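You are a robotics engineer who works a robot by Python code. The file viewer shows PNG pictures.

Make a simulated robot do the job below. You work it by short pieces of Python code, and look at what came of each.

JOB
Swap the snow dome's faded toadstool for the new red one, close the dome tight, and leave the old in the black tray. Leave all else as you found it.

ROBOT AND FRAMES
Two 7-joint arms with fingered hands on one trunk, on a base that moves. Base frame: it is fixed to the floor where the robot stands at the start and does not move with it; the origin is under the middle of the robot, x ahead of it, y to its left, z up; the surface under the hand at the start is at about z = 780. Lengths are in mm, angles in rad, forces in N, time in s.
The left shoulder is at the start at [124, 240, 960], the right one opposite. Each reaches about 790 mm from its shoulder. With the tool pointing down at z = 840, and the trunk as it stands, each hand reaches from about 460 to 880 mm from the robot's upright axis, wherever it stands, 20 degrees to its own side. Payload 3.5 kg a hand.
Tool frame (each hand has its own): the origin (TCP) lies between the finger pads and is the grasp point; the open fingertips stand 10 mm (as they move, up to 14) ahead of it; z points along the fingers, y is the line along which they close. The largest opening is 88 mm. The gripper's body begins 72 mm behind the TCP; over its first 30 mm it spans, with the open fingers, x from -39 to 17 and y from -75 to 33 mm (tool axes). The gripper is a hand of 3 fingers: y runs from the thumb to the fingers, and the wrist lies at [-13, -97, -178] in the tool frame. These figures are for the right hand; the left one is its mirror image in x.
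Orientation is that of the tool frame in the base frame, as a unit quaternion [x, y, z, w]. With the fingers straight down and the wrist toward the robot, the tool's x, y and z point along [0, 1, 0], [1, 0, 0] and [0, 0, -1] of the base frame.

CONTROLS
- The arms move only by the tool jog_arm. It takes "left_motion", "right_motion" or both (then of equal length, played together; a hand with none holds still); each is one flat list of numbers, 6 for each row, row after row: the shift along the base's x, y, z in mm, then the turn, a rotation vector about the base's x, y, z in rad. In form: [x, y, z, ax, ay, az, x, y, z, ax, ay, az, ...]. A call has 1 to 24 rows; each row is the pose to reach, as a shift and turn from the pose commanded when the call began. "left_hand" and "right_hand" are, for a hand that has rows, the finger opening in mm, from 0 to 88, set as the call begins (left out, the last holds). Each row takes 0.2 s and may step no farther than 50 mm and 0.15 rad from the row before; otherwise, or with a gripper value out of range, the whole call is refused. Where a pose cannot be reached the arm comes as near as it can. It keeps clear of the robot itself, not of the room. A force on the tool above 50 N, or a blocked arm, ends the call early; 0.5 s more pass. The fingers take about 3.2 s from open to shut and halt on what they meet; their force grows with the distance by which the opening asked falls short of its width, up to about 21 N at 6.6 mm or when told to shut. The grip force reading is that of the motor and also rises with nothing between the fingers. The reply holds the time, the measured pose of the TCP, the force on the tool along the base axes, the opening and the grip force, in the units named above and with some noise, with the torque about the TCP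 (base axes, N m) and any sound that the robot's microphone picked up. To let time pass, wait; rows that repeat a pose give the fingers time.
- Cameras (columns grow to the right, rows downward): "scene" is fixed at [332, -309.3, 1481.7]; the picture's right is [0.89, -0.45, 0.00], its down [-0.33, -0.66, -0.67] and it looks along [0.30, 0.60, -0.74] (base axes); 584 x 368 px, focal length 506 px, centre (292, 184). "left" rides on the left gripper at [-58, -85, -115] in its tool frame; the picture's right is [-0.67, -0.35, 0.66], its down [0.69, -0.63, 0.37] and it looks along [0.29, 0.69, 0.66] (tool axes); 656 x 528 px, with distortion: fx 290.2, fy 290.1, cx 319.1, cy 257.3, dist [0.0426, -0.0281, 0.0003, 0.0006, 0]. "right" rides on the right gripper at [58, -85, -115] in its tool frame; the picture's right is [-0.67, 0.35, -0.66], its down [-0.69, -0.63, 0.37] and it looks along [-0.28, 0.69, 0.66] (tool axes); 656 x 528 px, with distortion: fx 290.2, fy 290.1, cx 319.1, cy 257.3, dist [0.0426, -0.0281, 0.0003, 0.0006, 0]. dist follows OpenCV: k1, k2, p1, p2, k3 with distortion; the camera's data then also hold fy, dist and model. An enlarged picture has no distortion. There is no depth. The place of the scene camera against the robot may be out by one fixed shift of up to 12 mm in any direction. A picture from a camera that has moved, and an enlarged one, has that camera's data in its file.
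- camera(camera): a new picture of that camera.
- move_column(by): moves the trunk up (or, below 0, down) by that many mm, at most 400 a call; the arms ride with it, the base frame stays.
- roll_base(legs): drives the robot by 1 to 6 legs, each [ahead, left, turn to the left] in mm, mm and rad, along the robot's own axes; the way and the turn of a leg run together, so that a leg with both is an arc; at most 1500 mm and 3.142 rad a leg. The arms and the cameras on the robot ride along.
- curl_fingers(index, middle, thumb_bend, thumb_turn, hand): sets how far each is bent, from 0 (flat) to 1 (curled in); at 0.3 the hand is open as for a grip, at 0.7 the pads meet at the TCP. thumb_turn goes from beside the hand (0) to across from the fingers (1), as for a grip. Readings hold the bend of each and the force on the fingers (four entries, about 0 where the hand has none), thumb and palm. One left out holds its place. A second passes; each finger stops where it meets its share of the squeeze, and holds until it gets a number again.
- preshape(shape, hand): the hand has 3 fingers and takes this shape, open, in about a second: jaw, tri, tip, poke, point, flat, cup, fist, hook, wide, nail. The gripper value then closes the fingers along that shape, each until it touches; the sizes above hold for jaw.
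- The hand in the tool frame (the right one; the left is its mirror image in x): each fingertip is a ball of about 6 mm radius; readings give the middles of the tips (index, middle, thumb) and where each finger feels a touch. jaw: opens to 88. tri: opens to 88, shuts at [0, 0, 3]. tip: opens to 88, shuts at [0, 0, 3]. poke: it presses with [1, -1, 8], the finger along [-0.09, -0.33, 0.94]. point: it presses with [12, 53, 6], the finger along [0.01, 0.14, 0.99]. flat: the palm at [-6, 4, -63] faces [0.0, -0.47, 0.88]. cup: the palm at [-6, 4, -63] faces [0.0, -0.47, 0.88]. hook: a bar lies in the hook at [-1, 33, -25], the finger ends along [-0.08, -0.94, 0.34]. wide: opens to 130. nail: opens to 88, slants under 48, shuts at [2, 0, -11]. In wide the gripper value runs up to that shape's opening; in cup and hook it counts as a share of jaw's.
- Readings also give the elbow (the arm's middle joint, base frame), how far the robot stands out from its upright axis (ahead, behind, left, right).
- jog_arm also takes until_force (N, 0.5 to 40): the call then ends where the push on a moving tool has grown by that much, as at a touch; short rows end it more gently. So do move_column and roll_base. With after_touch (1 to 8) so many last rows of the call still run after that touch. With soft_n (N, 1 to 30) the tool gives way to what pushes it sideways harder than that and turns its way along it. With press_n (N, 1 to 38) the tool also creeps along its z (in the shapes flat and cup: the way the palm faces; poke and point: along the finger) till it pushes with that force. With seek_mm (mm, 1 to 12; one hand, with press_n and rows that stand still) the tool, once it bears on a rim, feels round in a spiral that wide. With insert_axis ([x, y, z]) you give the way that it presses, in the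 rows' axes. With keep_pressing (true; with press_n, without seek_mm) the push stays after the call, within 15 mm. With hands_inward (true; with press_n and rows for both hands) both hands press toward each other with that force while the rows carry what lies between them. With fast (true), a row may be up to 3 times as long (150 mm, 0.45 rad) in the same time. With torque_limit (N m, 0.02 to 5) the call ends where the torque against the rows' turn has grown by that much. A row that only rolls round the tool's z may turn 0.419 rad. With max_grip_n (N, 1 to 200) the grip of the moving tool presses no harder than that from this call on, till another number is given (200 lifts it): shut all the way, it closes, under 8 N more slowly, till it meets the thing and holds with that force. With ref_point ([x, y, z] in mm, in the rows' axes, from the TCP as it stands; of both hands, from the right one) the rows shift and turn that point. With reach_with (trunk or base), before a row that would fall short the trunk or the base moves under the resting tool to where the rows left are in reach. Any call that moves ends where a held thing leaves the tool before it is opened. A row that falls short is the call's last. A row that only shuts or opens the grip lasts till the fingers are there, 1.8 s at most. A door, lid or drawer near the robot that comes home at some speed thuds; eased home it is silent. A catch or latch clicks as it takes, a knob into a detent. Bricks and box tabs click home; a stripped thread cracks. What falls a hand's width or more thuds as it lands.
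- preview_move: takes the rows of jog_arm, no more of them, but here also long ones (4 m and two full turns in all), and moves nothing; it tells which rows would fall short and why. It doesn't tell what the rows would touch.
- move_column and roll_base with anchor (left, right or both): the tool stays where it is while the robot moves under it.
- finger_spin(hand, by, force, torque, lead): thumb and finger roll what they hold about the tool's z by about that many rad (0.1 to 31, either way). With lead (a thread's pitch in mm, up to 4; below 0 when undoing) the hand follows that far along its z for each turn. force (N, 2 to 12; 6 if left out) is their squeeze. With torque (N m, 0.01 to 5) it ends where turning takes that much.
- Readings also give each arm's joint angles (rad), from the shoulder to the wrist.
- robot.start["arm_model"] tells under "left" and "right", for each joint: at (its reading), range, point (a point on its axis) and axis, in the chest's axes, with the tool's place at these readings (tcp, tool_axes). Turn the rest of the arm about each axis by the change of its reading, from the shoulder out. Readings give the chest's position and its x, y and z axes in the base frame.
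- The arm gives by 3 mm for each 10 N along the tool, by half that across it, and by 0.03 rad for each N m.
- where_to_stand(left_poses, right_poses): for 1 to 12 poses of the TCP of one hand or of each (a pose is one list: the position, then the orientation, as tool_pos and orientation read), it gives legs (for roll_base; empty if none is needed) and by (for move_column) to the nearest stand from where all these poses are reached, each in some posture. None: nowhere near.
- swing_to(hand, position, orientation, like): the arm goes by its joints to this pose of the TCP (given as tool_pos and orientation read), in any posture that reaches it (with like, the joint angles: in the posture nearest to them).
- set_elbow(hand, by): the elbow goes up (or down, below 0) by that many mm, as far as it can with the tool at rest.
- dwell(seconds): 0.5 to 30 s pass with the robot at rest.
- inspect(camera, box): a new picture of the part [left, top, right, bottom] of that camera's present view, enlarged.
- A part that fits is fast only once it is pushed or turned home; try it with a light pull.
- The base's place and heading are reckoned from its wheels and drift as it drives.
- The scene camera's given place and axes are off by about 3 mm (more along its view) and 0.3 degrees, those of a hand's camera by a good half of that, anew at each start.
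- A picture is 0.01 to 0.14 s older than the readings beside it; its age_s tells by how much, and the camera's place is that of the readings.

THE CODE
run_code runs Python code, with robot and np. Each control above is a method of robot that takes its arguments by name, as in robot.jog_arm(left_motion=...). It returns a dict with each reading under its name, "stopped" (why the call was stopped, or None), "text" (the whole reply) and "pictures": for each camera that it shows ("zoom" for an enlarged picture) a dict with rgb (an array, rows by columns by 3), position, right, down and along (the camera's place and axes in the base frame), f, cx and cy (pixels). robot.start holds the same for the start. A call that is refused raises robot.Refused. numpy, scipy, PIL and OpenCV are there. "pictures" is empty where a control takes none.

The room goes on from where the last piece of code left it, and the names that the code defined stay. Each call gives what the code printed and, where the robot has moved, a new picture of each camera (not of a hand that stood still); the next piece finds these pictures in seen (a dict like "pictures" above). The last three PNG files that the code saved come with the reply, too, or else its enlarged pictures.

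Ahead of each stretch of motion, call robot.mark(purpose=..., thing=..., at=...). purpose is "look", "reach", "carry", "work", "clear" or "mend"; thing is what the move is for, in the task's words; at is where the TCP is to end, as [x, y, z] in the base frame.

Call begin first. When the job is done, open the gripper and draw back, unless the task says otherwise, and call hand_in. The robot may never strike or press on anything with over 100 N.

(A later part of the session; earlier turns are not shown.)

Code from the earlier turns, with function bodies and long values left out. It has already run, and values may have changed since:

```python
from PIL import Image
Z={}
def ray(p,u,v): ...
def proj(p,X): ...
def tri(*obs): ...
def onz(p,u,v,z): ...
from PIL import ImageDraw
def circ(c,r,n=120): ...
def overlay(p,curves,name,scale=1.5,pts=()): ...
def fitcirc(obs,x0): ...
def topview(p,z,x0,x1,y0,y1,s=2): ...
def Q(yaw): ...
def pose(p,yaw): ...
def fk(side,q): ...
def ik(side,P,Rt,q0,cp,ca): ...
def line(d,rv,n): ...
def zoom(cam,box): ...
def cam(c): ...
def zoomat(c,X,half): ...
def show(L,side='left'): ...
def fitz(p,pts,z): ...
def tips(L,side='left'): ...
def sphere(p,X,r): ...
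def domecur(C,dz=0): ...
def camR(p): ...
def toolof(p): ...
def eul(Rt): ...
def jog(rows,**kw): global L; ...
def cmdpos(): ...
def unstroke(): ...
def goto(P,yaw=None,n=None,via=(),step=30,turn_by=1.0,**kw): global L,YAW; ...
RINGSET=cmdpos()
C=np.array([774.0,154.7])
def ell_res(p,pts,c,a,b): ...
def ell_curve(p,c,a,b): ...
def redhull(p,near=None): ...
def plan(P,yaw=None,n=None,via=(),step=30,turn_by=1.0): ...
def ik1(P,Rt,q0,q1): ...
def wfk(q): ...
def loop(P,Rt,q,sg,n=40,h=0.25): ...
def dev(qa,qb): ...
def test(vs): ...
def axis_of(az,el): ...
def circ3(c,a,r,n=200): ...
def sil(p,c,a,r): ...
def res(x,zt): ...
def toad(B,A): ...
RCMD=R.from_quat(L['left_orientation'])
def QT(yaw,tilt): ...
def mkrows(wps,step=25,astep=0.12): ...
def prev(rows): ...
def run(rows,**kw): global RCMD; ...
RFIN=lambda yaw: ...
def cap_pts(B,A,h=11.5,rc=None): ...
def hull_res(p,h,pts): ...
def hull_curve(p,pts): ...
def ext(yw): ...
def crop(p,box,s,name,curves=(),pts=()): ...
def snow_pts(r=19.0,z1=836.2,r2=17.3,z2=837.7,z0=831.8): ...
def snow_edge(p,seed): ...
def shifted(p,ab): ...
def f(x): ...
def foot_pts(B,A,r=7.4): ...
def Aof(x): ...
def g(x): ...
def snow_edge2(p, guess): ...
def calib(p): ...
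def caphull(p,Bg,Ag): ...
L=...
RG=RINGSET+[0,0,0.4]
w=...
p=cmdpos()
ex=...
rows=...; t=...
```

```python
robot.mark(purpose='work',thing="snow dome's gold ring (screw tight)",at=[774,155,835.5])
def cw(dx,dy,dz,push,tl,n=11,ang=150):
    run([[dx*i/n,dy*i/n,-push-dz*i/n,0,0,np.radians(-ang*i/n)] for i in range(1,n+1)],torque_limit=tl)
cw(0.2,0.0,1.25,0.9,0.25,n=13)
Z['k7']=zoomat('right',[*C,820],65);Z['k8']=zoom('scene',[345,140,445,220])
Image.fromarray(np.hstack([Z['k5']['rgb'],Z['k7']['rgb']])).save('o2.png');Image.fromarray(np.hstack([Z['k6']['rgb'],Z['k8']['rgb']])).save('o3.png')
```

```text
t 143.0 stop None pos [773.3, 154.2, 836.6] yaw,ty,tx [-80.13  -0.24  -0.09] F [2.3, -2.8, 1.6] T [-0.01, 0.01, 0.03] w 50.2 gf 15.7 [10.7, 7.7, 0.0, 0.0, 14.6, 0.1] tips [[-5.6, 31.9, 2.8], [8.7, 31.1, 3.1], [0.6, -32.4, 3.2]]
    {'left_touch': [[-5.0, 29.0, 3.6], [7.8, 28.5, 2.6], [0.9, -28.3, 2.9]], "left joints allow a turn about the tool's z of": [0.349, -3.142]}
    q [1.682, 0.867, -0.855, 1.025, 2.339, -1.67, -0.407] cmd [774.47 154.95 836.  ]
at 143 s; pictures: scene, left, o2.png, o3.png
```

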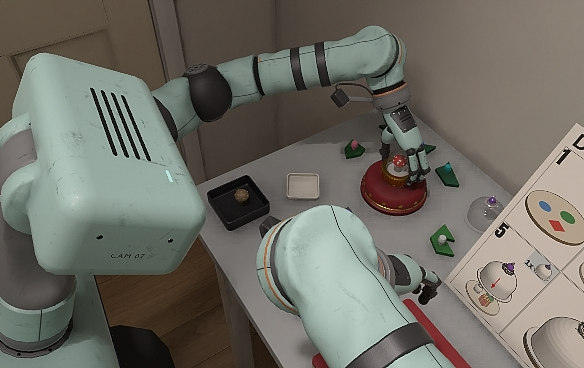

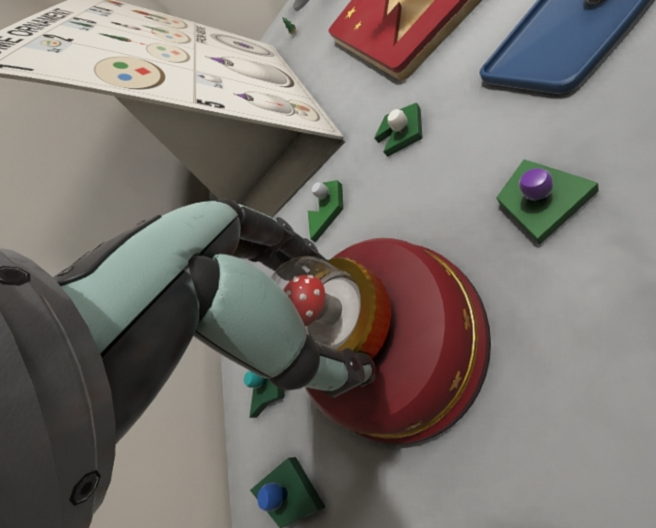

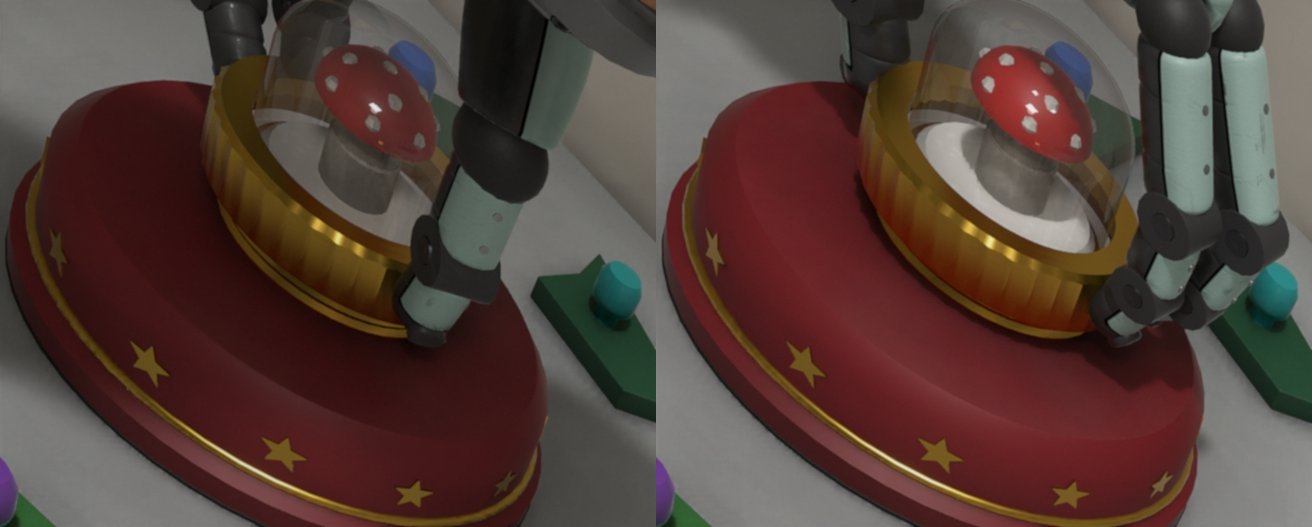

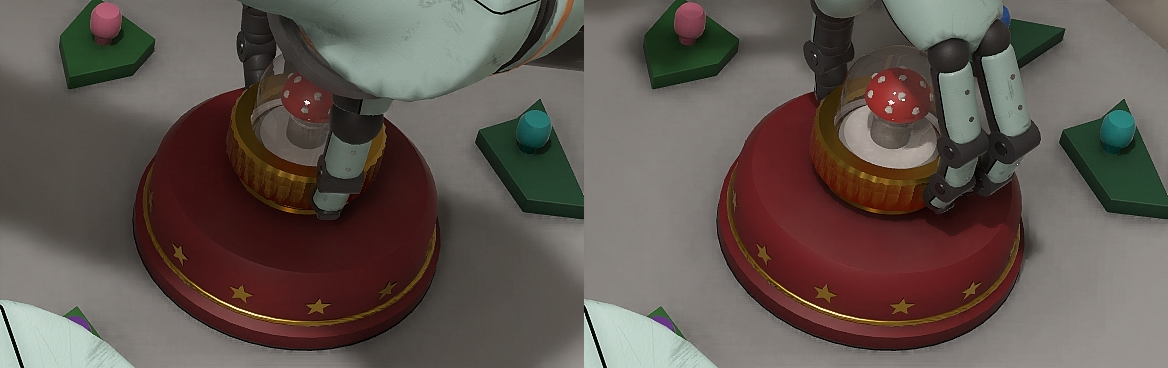

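```python
def back(dx,dy,dz,ang=150):
    n=int(np.ceil(ang/17))
    run([[0]*6]+[[dx*i/n,dy*i/n,dz*i/n,0,0,np.radians(ang*i/n)] for i in range(1,n+1)],left_hand=68)
    run([[0]*6],left_hand=45)
robot.mark(purpose='work',thing="snow dome's gold ring (screw tight)",at=[774.5,154.5,833.5])
back(0.2,-0.5,0.8);cw(-0.2,0,1.25,0.7,0.25)
Z['k9']=zoomat('right',[*C,820],65);Z['k10']=zoom('scene',[345,140,445,220])
if L['stopped'] is None and abs(L['left_ft_force'][2])<4.5:
    back(0.2,0,0.8);cw(-0.2,0,1.25,0.7,0.25)
Z['k11']=zoomat('right',[*C,820],65);Z['k12']=zoom('scene',[345,140,445,220])
Image.fromarray(np.hstack([Z['k9']['rgb'],Z['k11']['rgb']])).save('o2.png');Image.fromarray(np.hstack([Z['k10']['rgb'],Z['k12']['rgb']])).save('o3.png')
```

```text
t 146.7 stop None pos [775.3, 155.1, 837.7] yaw,ty,tx [70.3  -0.02  0.11] F [-0.3, 0.1, 0.4] T [0.01, -0.03, -0.02] w 68.3 gf 0.1 [0.1, 0.0, 0.1, 0.0, 0.0, 0.0] tips [[-4.7, 39.4, 2.6], [9.0, 40.4, 3.6], [-0.2, -40.7, 2.8]]
    {"left joints allow a turn about the tool's z of": [2.967, -0.524]}
    q [2.098, 0.679, -1.58, 1.141, 2.103, -2.243, 2.878] cmd [774.34 154.37 836.97]
t 147.8 stop None pos [774.9, 155.1, 837.6] yaw,ty,tx [70.08 -0.02  0.11] F [-0.2, 0.3, 0.5] T [0.03, -0.01, 0.02] w 50.9 gf 21.2 [13.5, 5.2, 0.0, 0.1, 19.4, 0.1] tips [[-5.5, 31.4, 4.3], [8.9, 31.4, 1.9], [-0.8, -31.1, 2.9]]
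    {'left_mean force': [-0.31, 0.07, -0.06], 'left_touch': [[-5.5, 28.4, 3.5], [7.7, 27.8, 2.9], [0.5, -27.5, 3.2]], 'right_mean force': [0.2, -0.27, -0.14], "left joints allow a turn about the tool's z of": [2.967, -0.524]}
    q [2.096, 0.679, -1.58, 1.143, 2.101, -2.243, 2.876] cmd [774.32 154.88 836.68]
t 150.5 stop None pos [775.1, 154.8, 835.2] yaw,ty,tx [-80.24  -0.24  -0.09] F [-0.1, -0.8, -0.4] T [-0.05, -0.01, 0.01] w 50.4 gf 17.1 [9.4, 4.2, 0.0, 0.0, 12.4, 0.1] tips [[-5.5, 31.4, 4.3], [8.9, 31.4, 1.9], [-0.3, -31.8, 1.9]]
    {'left_touch': [[-5.0, 28.7, 3.3], [7.6, 28.2, 2.8], [1.3, -28.3, 2.1]], "left joints allow a turn about the tool's z of": [0.349, -3.142]}
    q [1.676, 0.859, -0.846, 1.019, 2.33, -1.67, -0.412] cmd [774.11 154.12 834.67]
t 153.9 stop None pos [774.5, 155.8, 837.9] yaw,ty,tx [70.42 -0.15  0.21] F [0.4, -0.6, 0.4] T [-0.02, 0.03, 0.03] w 68.9 gf 0.0 [0.0, 0.0, 0.0, 0.1, 0.0, 0.1] tips [[-5.1, 39.7, 2.8], [8.7, 40.4, 3.0], [-0.1, -41.3, 3.6]]
    {"left joints allow a turn about the tool's z of": [2.967, -0.524]}
    q [2.105, 0.677, -1.597, 1.138, 2.103, -2.225, 2.868] cmd [774.2  154.52 836.08]
t 155.2 stop None pos [775.7, 153.6, 837.2] yaw,ty,tx [70.42 -0.04  0.23] F [0.8, -2.9, -0.5] T [0.03, -0.02, -0.03] w 48.3 gf 16.3 [12.7, 5.8, 0.0, 0.0, 19.7, 0.0] tips [[-4.8, 30.8, 2.6], [9.8, 31.3, 1.8], [-1.3, -32.5, 3.2]]
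    {'left_mean force': [-0.27, -1.13, 0.01], 'left_touch': [[-3.8, 27.9, 3.2], [8.8, 28.0, 1.8], [-0.1, -28.1, 2.3]], 'right_mean force': [-0.19, -0.1, 0.01], "left joints allow a turn about the tool's z of": [2.967, -0.524]}
    q [2.103, 0.677, -1.597, 1.136, 2.103, -2.225, 2.866] cmd [774.3  154.61 835.49]
t 158.1 stop None pos [773.5, 154.1, 835.0] yaw,ty,tx [-80.13   0.09  -0.24] F [0.5, 0.9, 2.1] T [0.0, -0.02, 0.03] w 49.0 gf 13.3 [8.5, 4.2, 0.0, 0.1, 13.2, 0.1] tips [[-5.2, 32.3, 2.9], [8.1, 31.8, 2.8], [0.0, -32.1, 1.7]]
    {'left_touch': [[-4.1, 27.6, 3.4], [8.9, 28.1, 2.2], [1.1, -28.0, 1.9]], "left joints allow a turn about the tool's z of": [0.349, -3.142]}
    q [1.682, 0.867, -0.873, 1.021, 2.346, -1.658, -0.415] cmd [774.45 154.46 833.76]
at 158 s; pictures: scene, o2.png, o3.png
```

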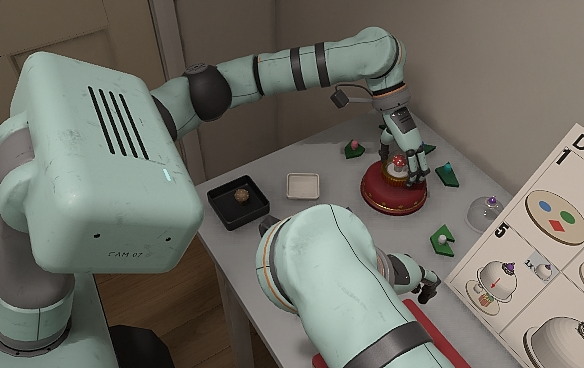

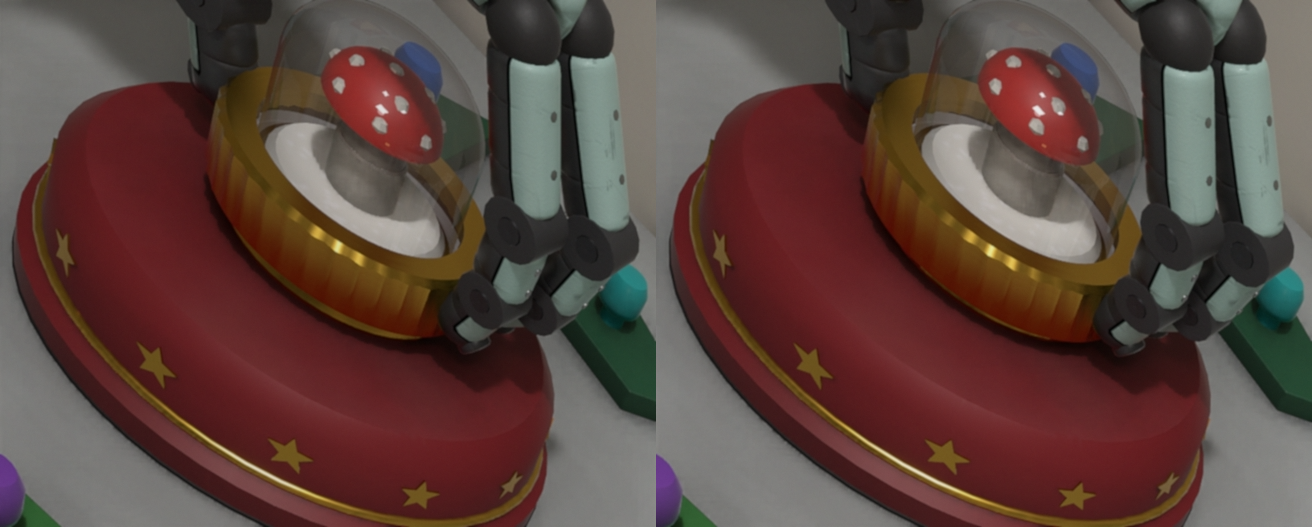

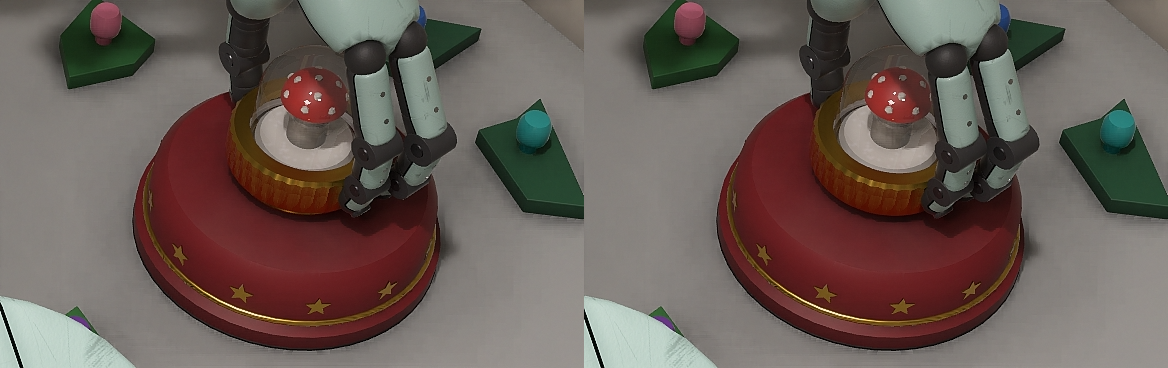

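```python
robot.mark(purpose='work',thing="snow dome's gold ring (screw tight)",at=[774.4,154.5,833])
back(0.2,-0.2,0.6)
angs=[14,28,42,56,70,84,96,106,115,123,130,137,144,150]
run([[-0.2*a/150,0.2*a/150,-0.3-1.25*a/150,0,0,np.radians(-a)] for a in angs],torque_limit=0.25)
Z['k13']=zoomat('right',[*C,820],65);Z['k14']=zoom('scene',[345,140,445,220])
Image.fromarray(np.hstack([Z['r4']['rgb'],Z['k13']['rgb']])).save('o2.png')
def cmp(ks,name):
    ims=[Image.fromarray(Z[k]['rgb']).crop((215,80,345,235)).resize((520,620),Image.LANCZOS) for k in ks]
    W=Image.fromarray(np.hstack([np.array(m) for m in ims]));d=ImageDraw.Draw(W)
    for y in range(0,620,50): d.line([0,y,W.width,y],fill=(0,255,255));d.text((0,y),str(y))
    W.save(name)
cmp(['s3','k12','k14'],'o3.png')
```

```text
t 161.4 stop None pos [774.6, 153.4, 834.6] yaw,ty,tx [70.42 -0.23 -0.04] F [-0.6, 0.1, -1.0] T [0.0, -0.02, -0.03] w 67.3 gf 0.1 [0.0, 0.0, 0.0, 0.0, 0.0, 0.1] tips [[-5.5, 39.9, 3.8], [9.8, 40.8, 3.2], [0.0, -41.2, 1.7]]
    {"left joints allow a turn about the tool's z of": [2.967, -0.524]}
    q [2.119, 0.682, -1.621, 1.147, 2.11, -2.203, 2.864] cmd [774.04 154.12 834.9 ]
t 162.7 stop None pos [774.4, 153.4, 834.7] yaw,ty,tx [70.08 -0.13  0.09] F [-1.1, 0.4, -0.4] T [0.03, 0.02, 0.0] w 48.0 gf 16.7 [13.1, 6.7, 0.1, 0.0, 19.8, 0.0] tips [[-4.9, 31.0, 2.4], [9.5, 31.3, 2.9], [-0.1, -31.5, 2.4]]
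    {'left_mean force': [-0.42, -0.05, -0.08], 'left_touch': [[-5.0, 28.4, 2.6], [8.1, 27.1, 4.0], [-0.5, -28.0, 2.3]], 'right_mean force': [-0.03, -0.11, -0.03], "left joints allow a turn about the tool's z of": [2.967, -0.524]}
    q [2.117, 0.681, -1.621, 1.147, 2.11, -2.203, 2.859] cmd [774.35 153.83 834.21]
t 166.0 stop None pos [774.0, 155.5, 833.9] yaw,ty,tx [-80.24  -0.35  -0.08] F [2.7, -1.9, -0.1] T [-0.02, -0.01, 0.04] w 50.3 gf 16.1 [10.7, 5.6, 0.0, 0.0, 13.5, 0.1] tips [[-5.0, 32.5, 2.8], [9.5, 31.3, 2.9], [-0.1, -31.5, 2.4]]
    {'left_touch': [[-5.1, 28.7, 2.8], [8.0, 27.7, 3.6], [-1.2, -27.9, 2.0]], "left joints allow a turn about the tool's z of": [0.349, -3.142]}
    q [1.684, 0.867, -0.874, 1.019, 2.347, -1.656, -0.424] cmd [773.82 154.81 832.66]
at 166 s; pictures: scene, o2.png, o3.png
```

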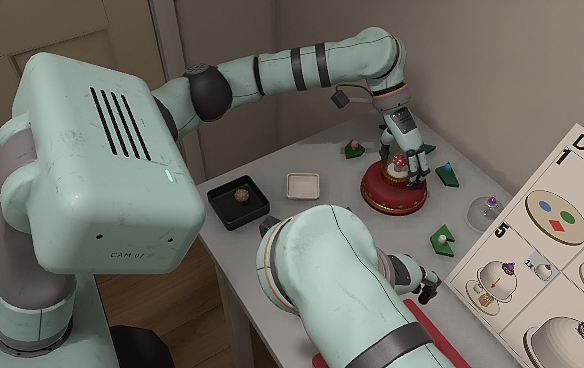

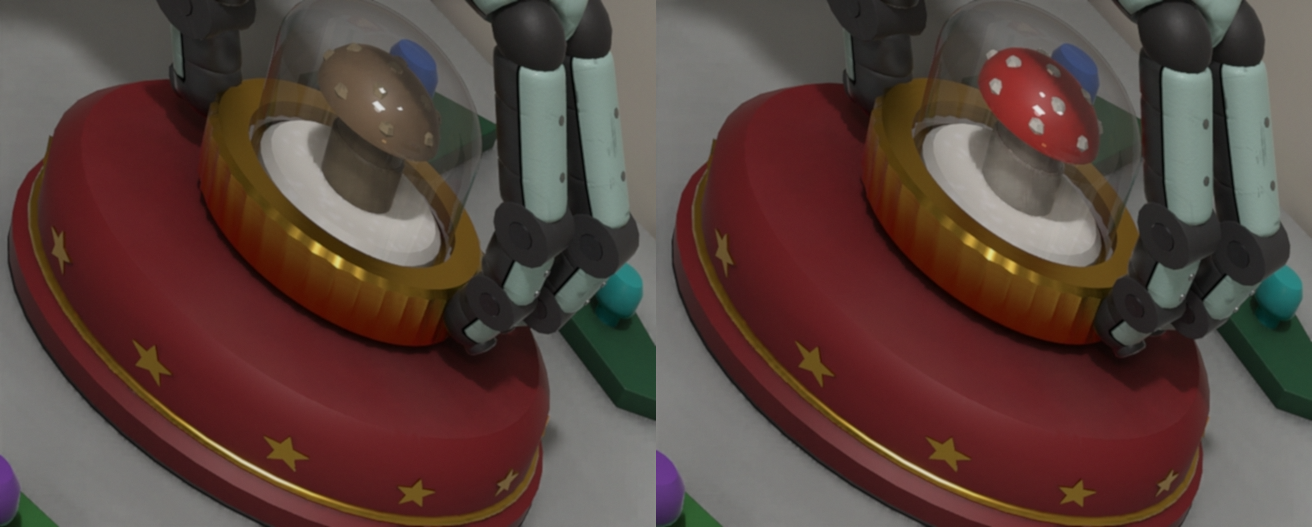

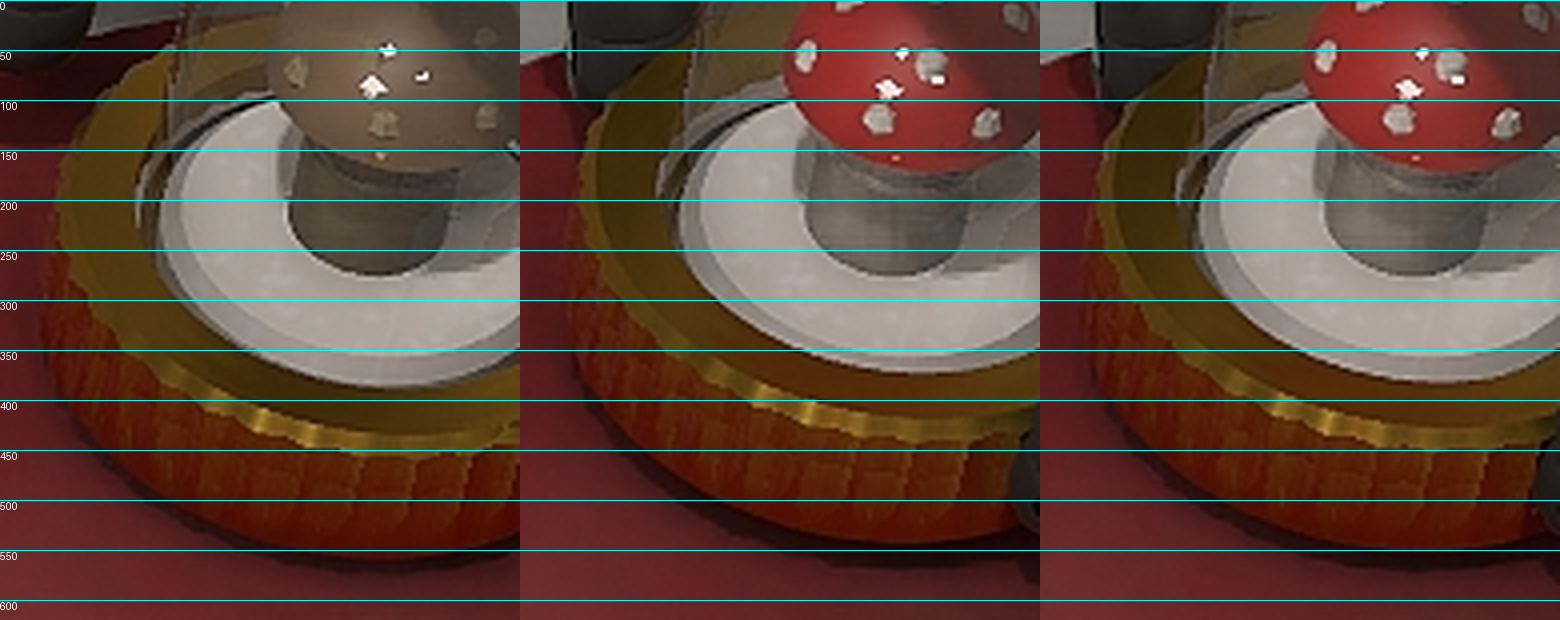

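```python
robot.mark(purpose='work',thing="snow dome's gold ring (screw tight)",at=[774.4,154.4,832.5])
back(0.4,-0.5,0.7)
angs=[14,28,42,55,66,76,84,91,97,102,107,112,117,122,127,132,137,142,146,150]
run([[0,0,-0.1-1.2*a/150,0,0,np.radians(-a)] for a in angs],torque_limit=0.3)
Z['k15']=zoomat('right',[*C,820],65);Z['k16']=zoom('scene',[345,140,445,220]);Z['k17']=zoom('left',[280,230,440,380])
Image.fromarray(np.hstack([Z['r4']['rgb'],Z['k15']['rgb']])).save('o2.png');cmp(['s3','k14','k16'],'o3.png');Image.fromarray(np.hstack([Z['s3']['rgb'],Z['k16']['rgb']])).save('o1.png')
```

```text
t 169.5 stop None pos [775.3, 154.1, 834.8] yaw,ty,tx [69.96  0.34  0.06] F [0.4, -0.4, 0.6] T [0.0, 0.01, 0.0] w 68.1 gf 0.1 [0.0, 0.0, 0.0, 0.1, 0.0, 0.1] tips [[-4.5, 39.7, 3.4], [8.6, 40.4, 3.5], [-0.1, -40.8, 2.6]]
    {"left joints allow a turn about the tool's z of": [2.967, -0.524]}
    q [2.119, 0.679, -1.623, 1.138, 2.112, -2.201, 2.85] cmd [774.45 153.9  834.17]
t 170.6 stop None pos [774.3, 153.3, 835.3] yaw,ty,tx [69.96  0.34  0.06] F [-0.8, 0.3, 0.2] T [-0.01, -0.02, 0.0] w 48.5 gf 17.8 [13.4, 6.5, 0.1, 0.0, 20.9, 0.1] tips [[-5.5, 31.5, 2.9], [9.5, 32.3, 3.0], [-0.4, -31.1, 3.9]]
    {'left_mean force': [-0.68, -0.51, -0.11], 'left_touch': [[-5.2, 28.1, 3.2], [8.3, 28.0, 3.0], [-0.1, -28.1, 3.0]], 'right_mean force': [-0.2, 0.02, -0.16], "left joints allow a turn about the tool's z of": [2.967, -0.524]}
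    q [2.119, 0.677, -1.623, 1.138, 2.114, -2.203, 2.85] cmd [774.41 154.01 833.94]
t 175.4 stop stopped in row 20 (left hand): the torque grew by the amount asked; the commanded pose is now the measured one pos [774.4, 154.6, 834.0] yaw,ty,tx [-74.02   0.23  -0.03] F [-2.0, 0.4, -0.5] T [0.04, -0.03, 0.26] w 49.2 gf 15.3 [8.4, 5.1, 0.1, 0.1, 16.3, 0.0] tips [[-3.8, 32.0, 3.4], [9.6, 31.5, 3.6], [-2.3, -32.1, 3.0]]
    {'left_touch': [[-3.7, 27.6, 3.1], [9.5, 28.3, 2.5], [-1.2, -28.4, 3.1]], "left joints allow a turn about the tool's z of": [0.524, -2.967], 'stopped in row 20 (left hand)': 'the torque grew by the amount asked; the commanded pose is now the measured one'}
    q [1.677, 0.902, -0.897, 1.094, 2.285, -1.567, -0.319] cmd [774.34 153.63 833.01]
at 175 s; pictures: scene, left, o2.png, o3.png, o1.png
```

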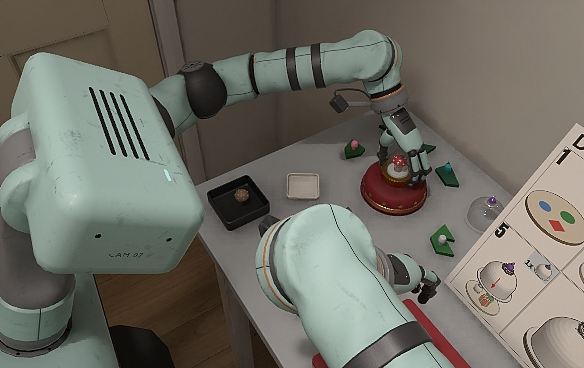

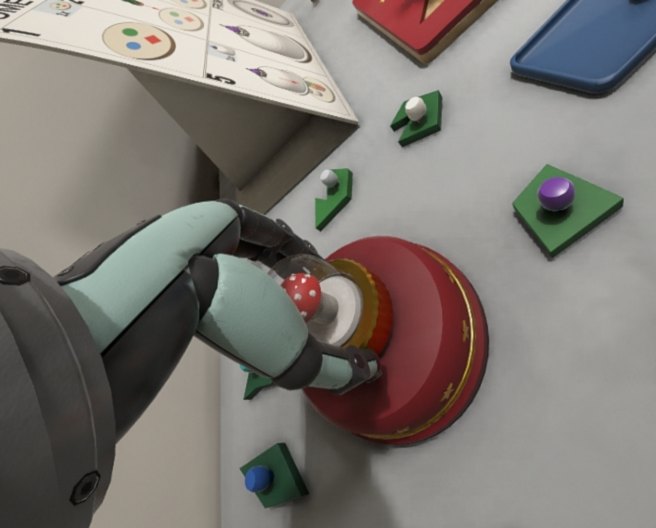

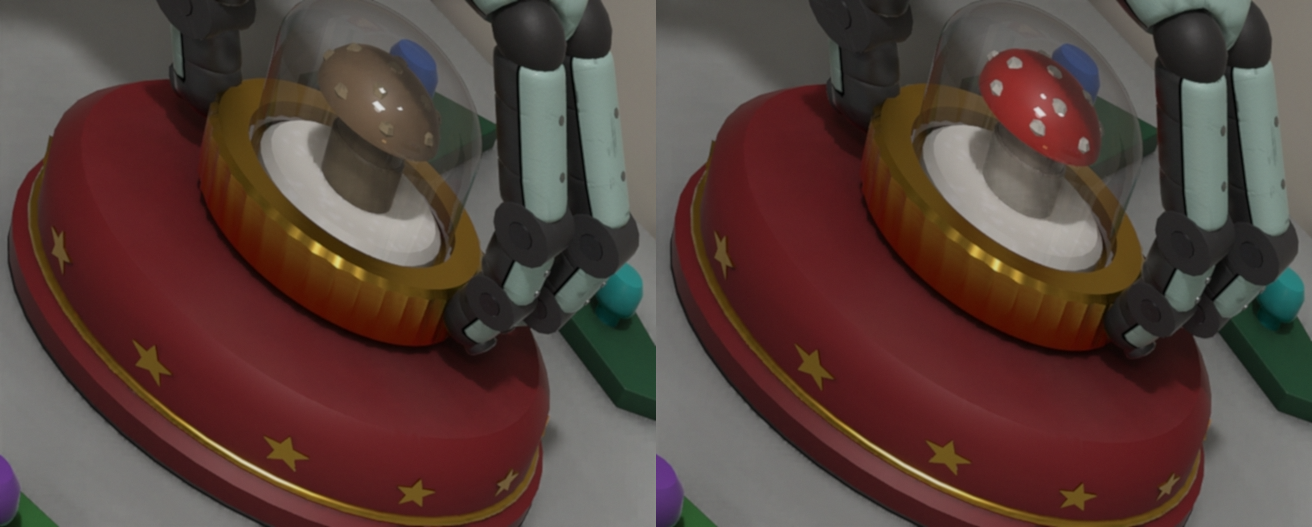

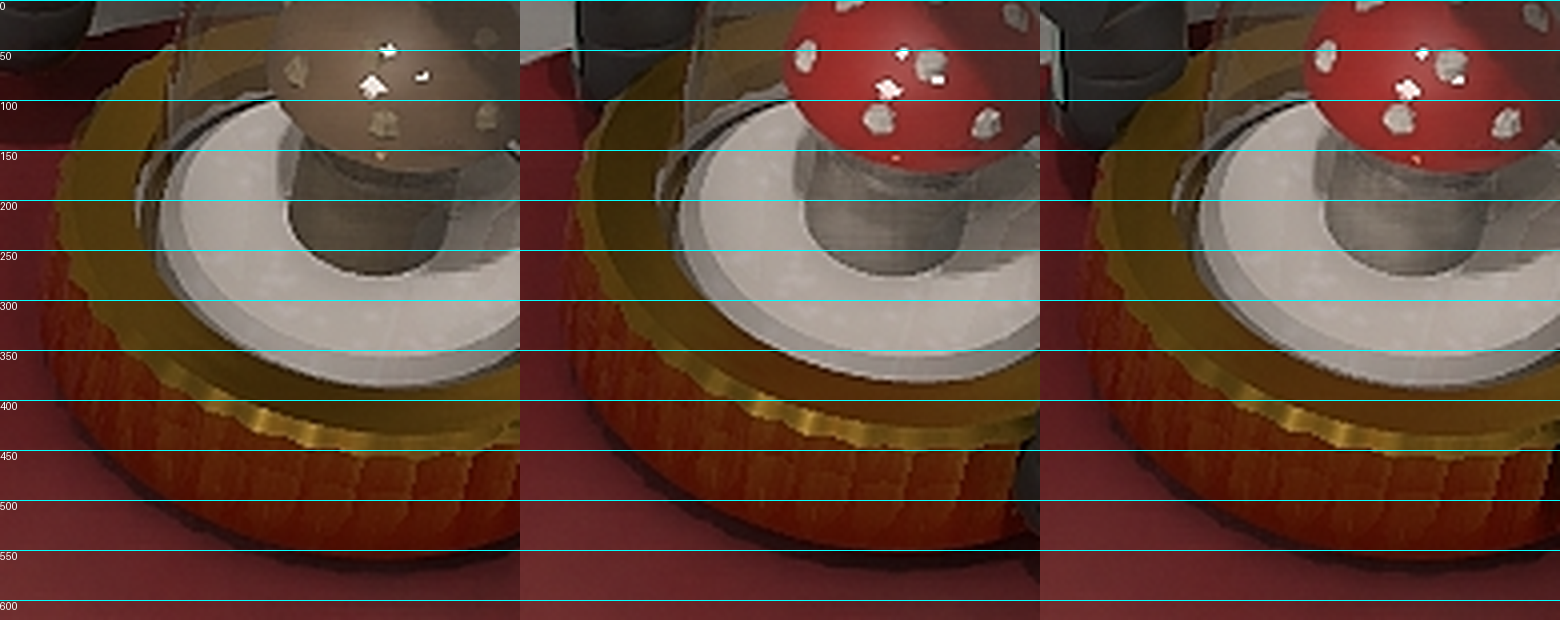

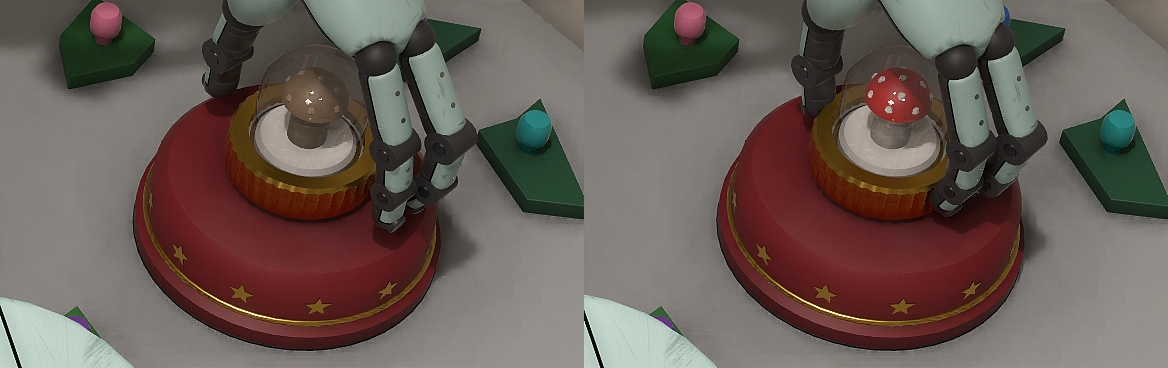

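```python
rows=[[-0.2,0,0,0,0,np.radians(-a)] for a in (2,4,5.5,7,8.5,10)]
t=prev(rows);print(t)
if t.startswith('every'): run(rows,torque_limit=0.2)
Z['k18']=zoomat('right',[*C,820],65);Z['k19']=zoom('scene',[345,140,445,220]);Z['k20']=zoom('left',[280,230,440,380])
cmp(['s3','k16','k19'],'o3.png');Image.fromarray(np.hstack([Z['k16']['rgb'],Z['k19']['rgb']])).save('o1.png');Image.fromarray(np.hstack([Z['k17']['rgb'],Z['k20']['rgb']])).save('o2.png')
```

```text
every row is in reach
t 176.8 stop stopped in row 4 (left hand): the torque grew by the amount asked; the commanded pose is now the measured one pos [774.0, 154.5, 834.0] yaw,ty,tx [-78.98   0.34  -0.03] F [-2.7, 1.3, 1.5] T [0.1, 0.02, 0.47] w 50.3 gf 17.1 [8.9, 5.3, 0.1, 0.0, 18.0, 0.0] tips [[-5.6, 31.1, 4.3], [8.0, 31.7, 3.5], [-2.3, -32.1, 3.0]]
    {'left_touch': [[-4.2, 27.4, 3.4], [8.2, 28.4, 2.5], [-1.3, -28.6, 3.5]], "left joints allow a turn about the tool's z of": [0.349, -3.142], 'stopped in row 4 (left hand)': 'the torque grew by the amount asked; the commanded pose is now the measured one'}
    q [1.688, 0.869, -0.881, 1.025, 2.339, -1.644, -0.4] cmd [774.81 153.71 832.94]
at 177 s; pictures: scene, left, o3.png, o1.png, o2.png
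```

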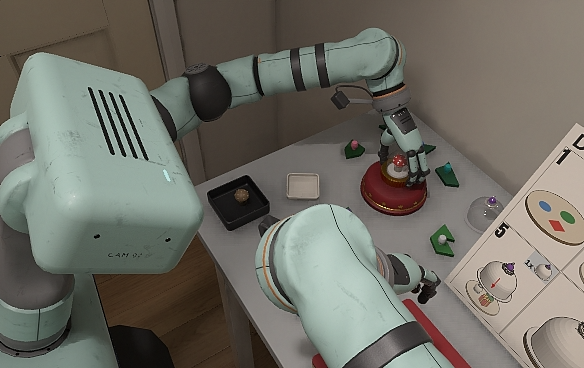

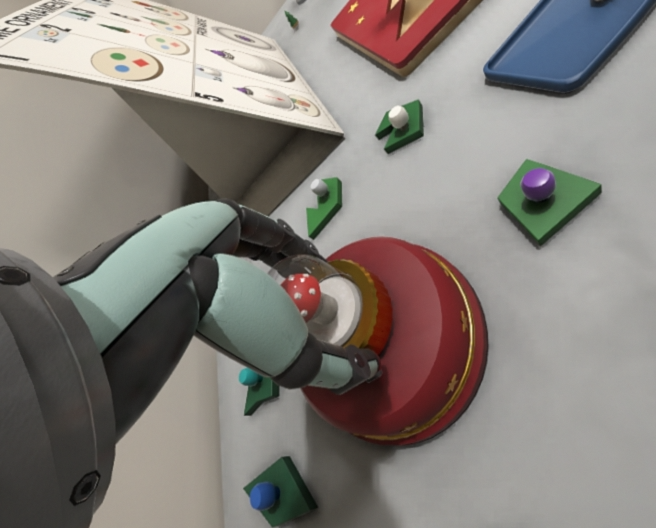

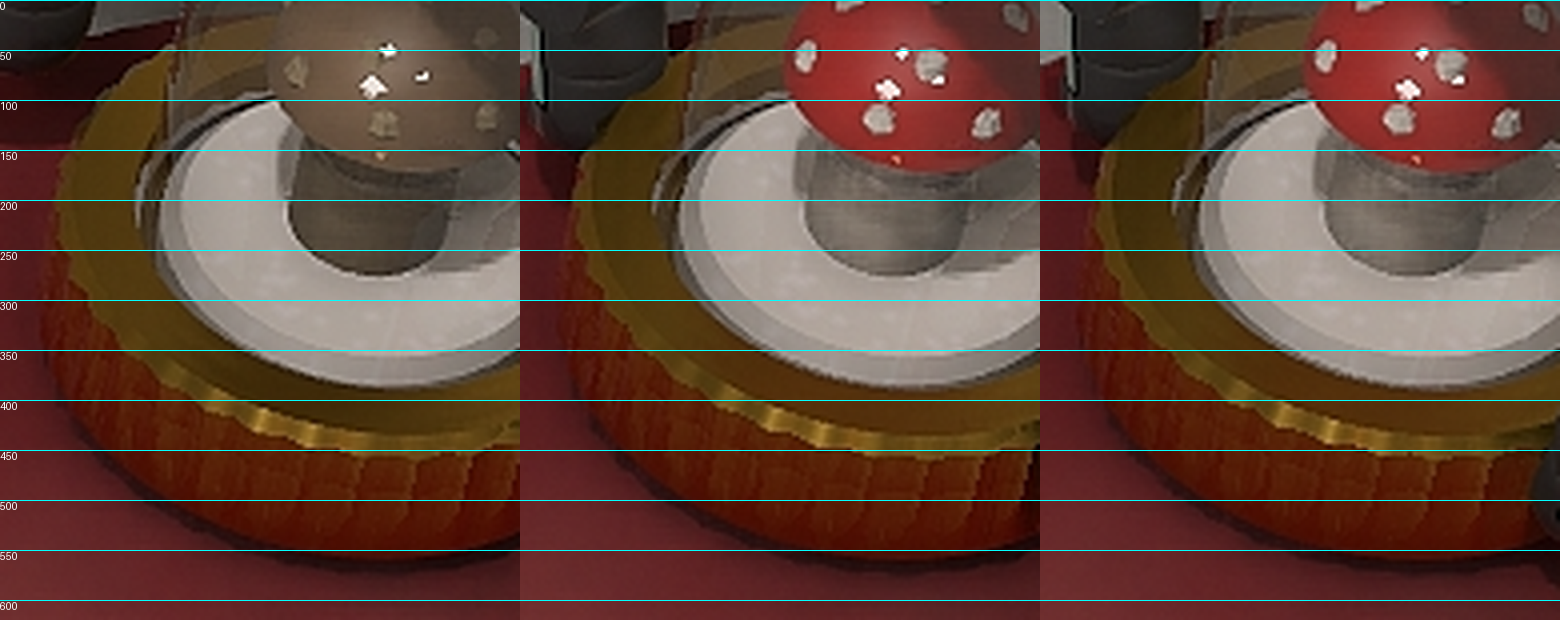

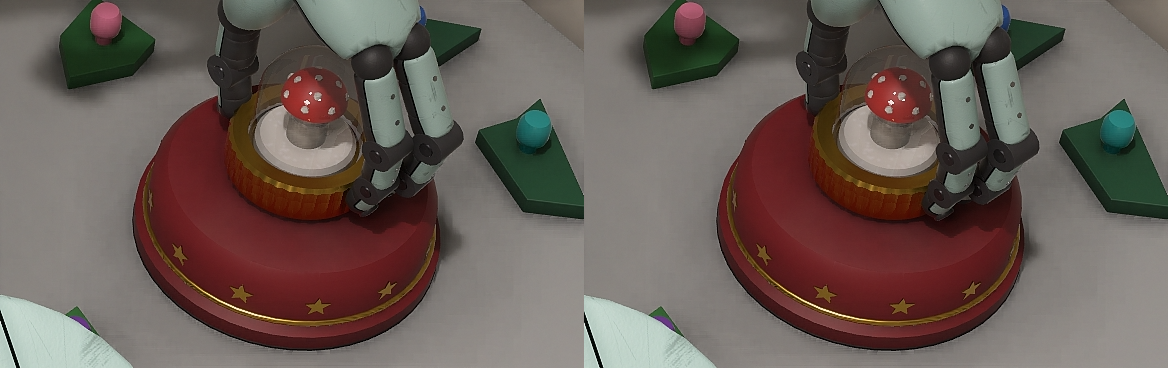

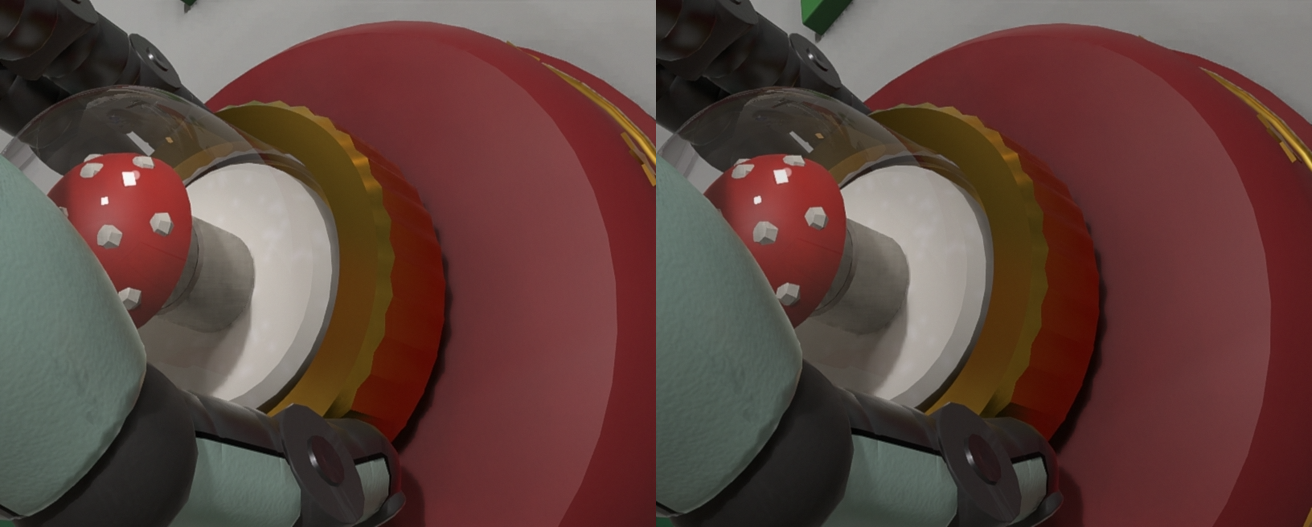

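```python
robot.mark(purpose='clear',thing="snow dome",at=[640,300,990])
run([[0]*6],left_hand=76)
p=cmdpos();rows=mkrows([([p[0],p[1],900],RCMD,17),([740,195,950],Q(-62),28),([640,300,990],Q(-25),30)]);t=prev(rows);print(t)
if t.startswith('every'): run(rows)
Z['z1']=zoom('scene',[170,90,510,304]);Z['z2']=zoom('scene',[345,140,445,220]);Z['z3']=zoomat('right',[*C,830],60);Z['z4']=zoomat('left',[*C,830],60)
Image.fromarray(np.vstack([Z['s_all']['rgb'],Z['z1']['rgb']])).resize((876,1104),Image.LANCZOS).save('o1.png');Image.fromarray(np.hstack([Z['s_dome']['rgb'],Z['z2']['rgb']])).save('o2.png');Image.fromarray(np.hstack([Z['z3']['rgb'],Z['z4']['rgb']])).save('o3.png')
```

```text
t 178.4 stop None pos [774.3, 153.4, 833.1] yaw,ty,tx [-78.98   0.34  -0.03] F [-1.3, 0.8, -0.2] T [0.04, 0.02, 0.01] w 77.1 gf 0.1 [0.0, 0.1, 0.0, 0.0, 0.1, 0.0] tips [[-4.6, 43.8, 2.7], [9.2, 44.4, 1.8], [0.8, -45.4, 3.0]]
    {'left_mean force': [-1.22, 0.49, 0.46], 'right_mean force': [0.25, -0.05, 0.07], "left joints allow a turn about the tool's z of": [0.349, -3.142]}
    q [1.686, 0.871, -0.881, 1.03, 2.339, -1.644, -0.398] cmd [773.97 153.33 832.19]
every row is in reach
t 182.1 stop None pos [641.0, 300.2, 992.2] yaw,ty,tx [-25.58  -0.18  -0.29] F [-0.1, -0.7, 0.5] T [-0.02, -0.03, -0.01] w 77.2 gf 0.1 [0.0, 0.0, 0.1, 0.0, 0.1, 0.0] tips [[-4.6, 43.8, 2.7], [9.2, 44.4, 1.8], [0.8, -45.4, 3.0]]
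    {"left joints allow a turn about the tool's z of": [0.873, -2.094]}
    q [1.784, 1.693, -0.873, 1.845, 2.251, -1.55, 0.698] cmd [640.35 299.77 989.88]
at 182 s; pictures: scene, left, o1.png, o2.png, o3.png
```

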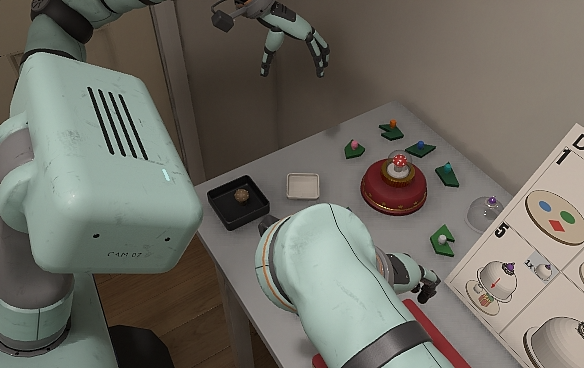

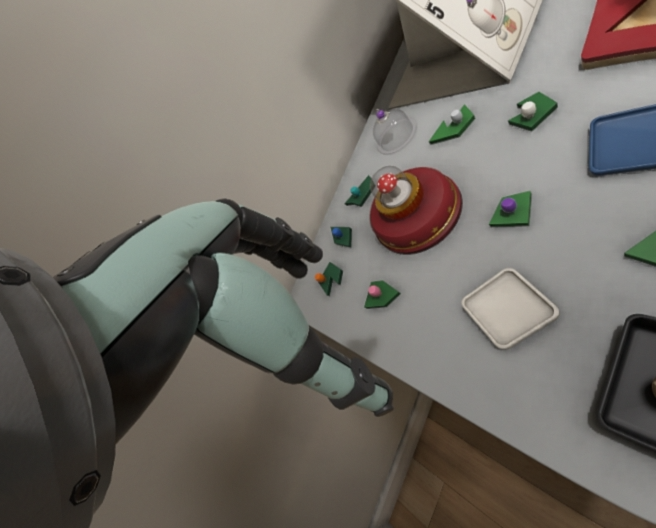

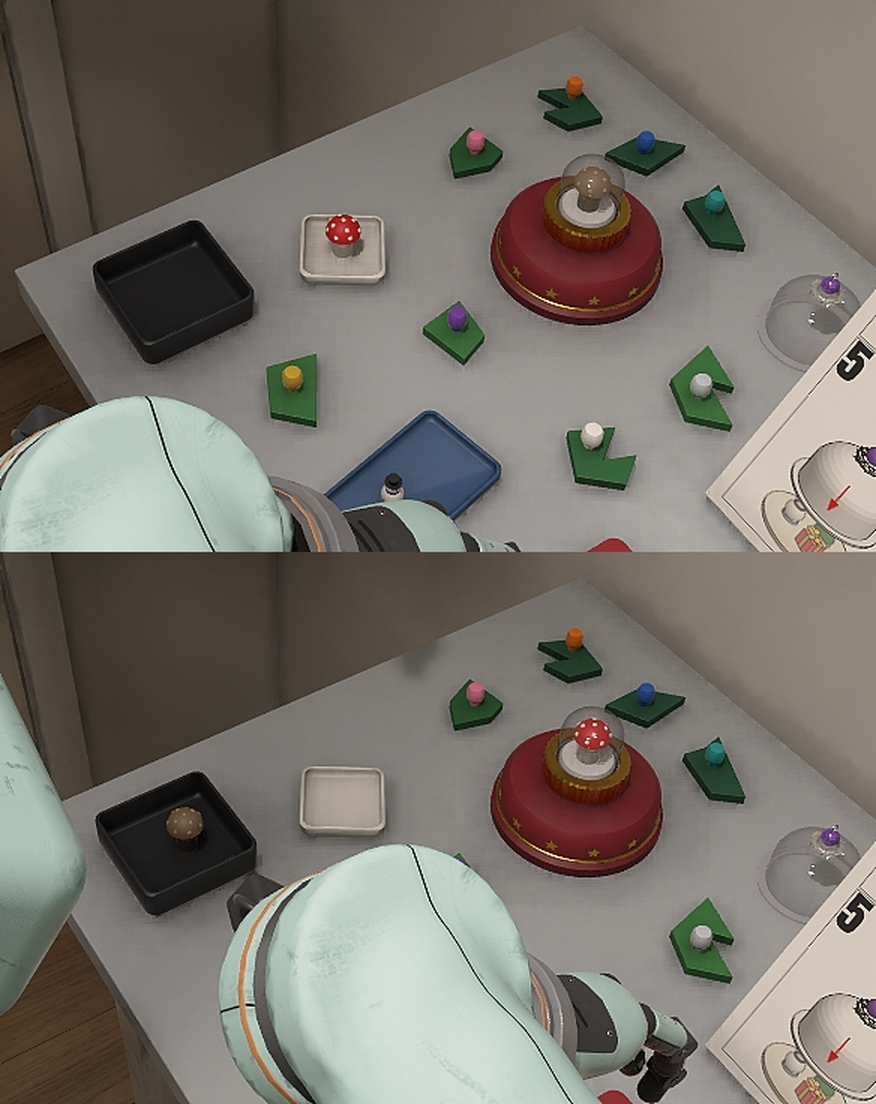

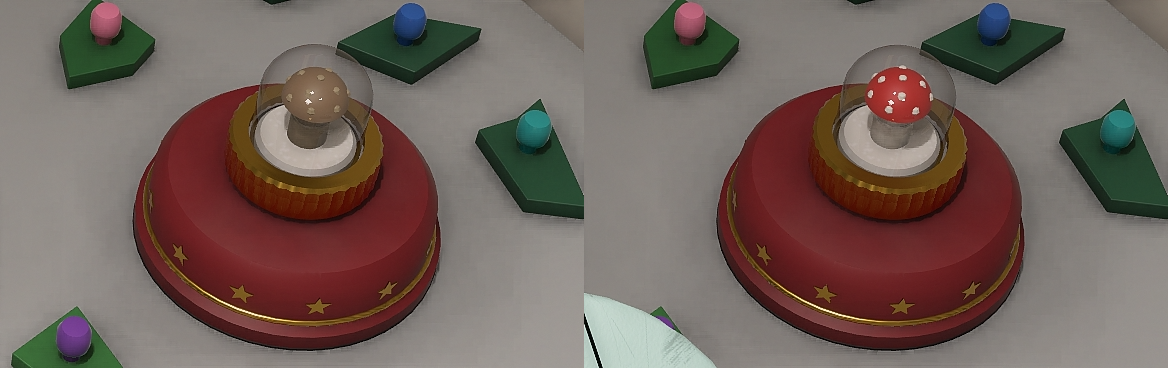

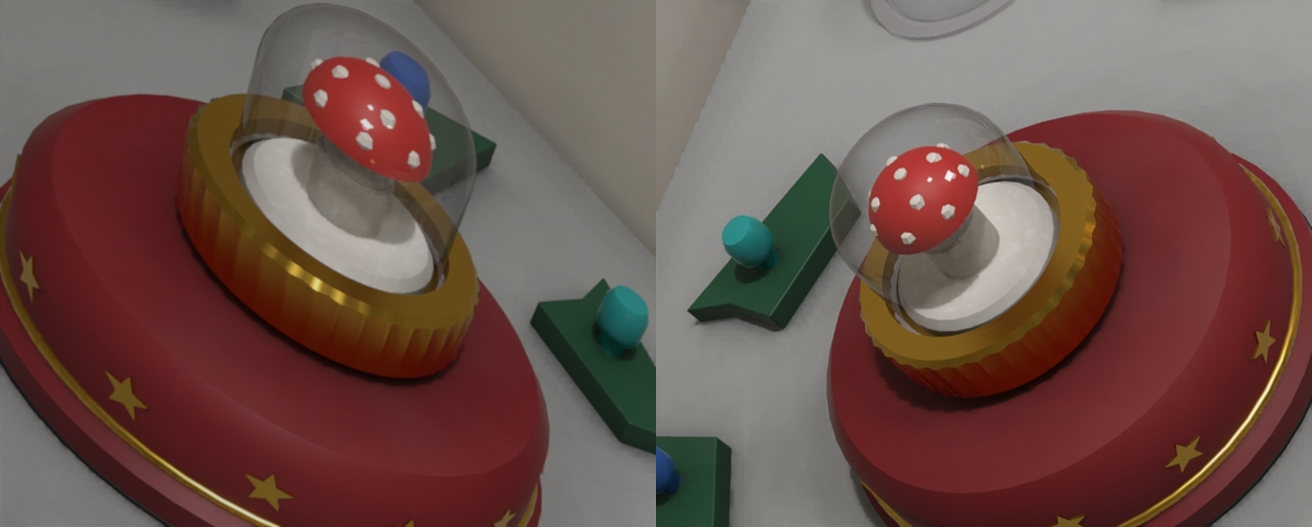

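Request:
hand_in()

```text
Handed in.
```

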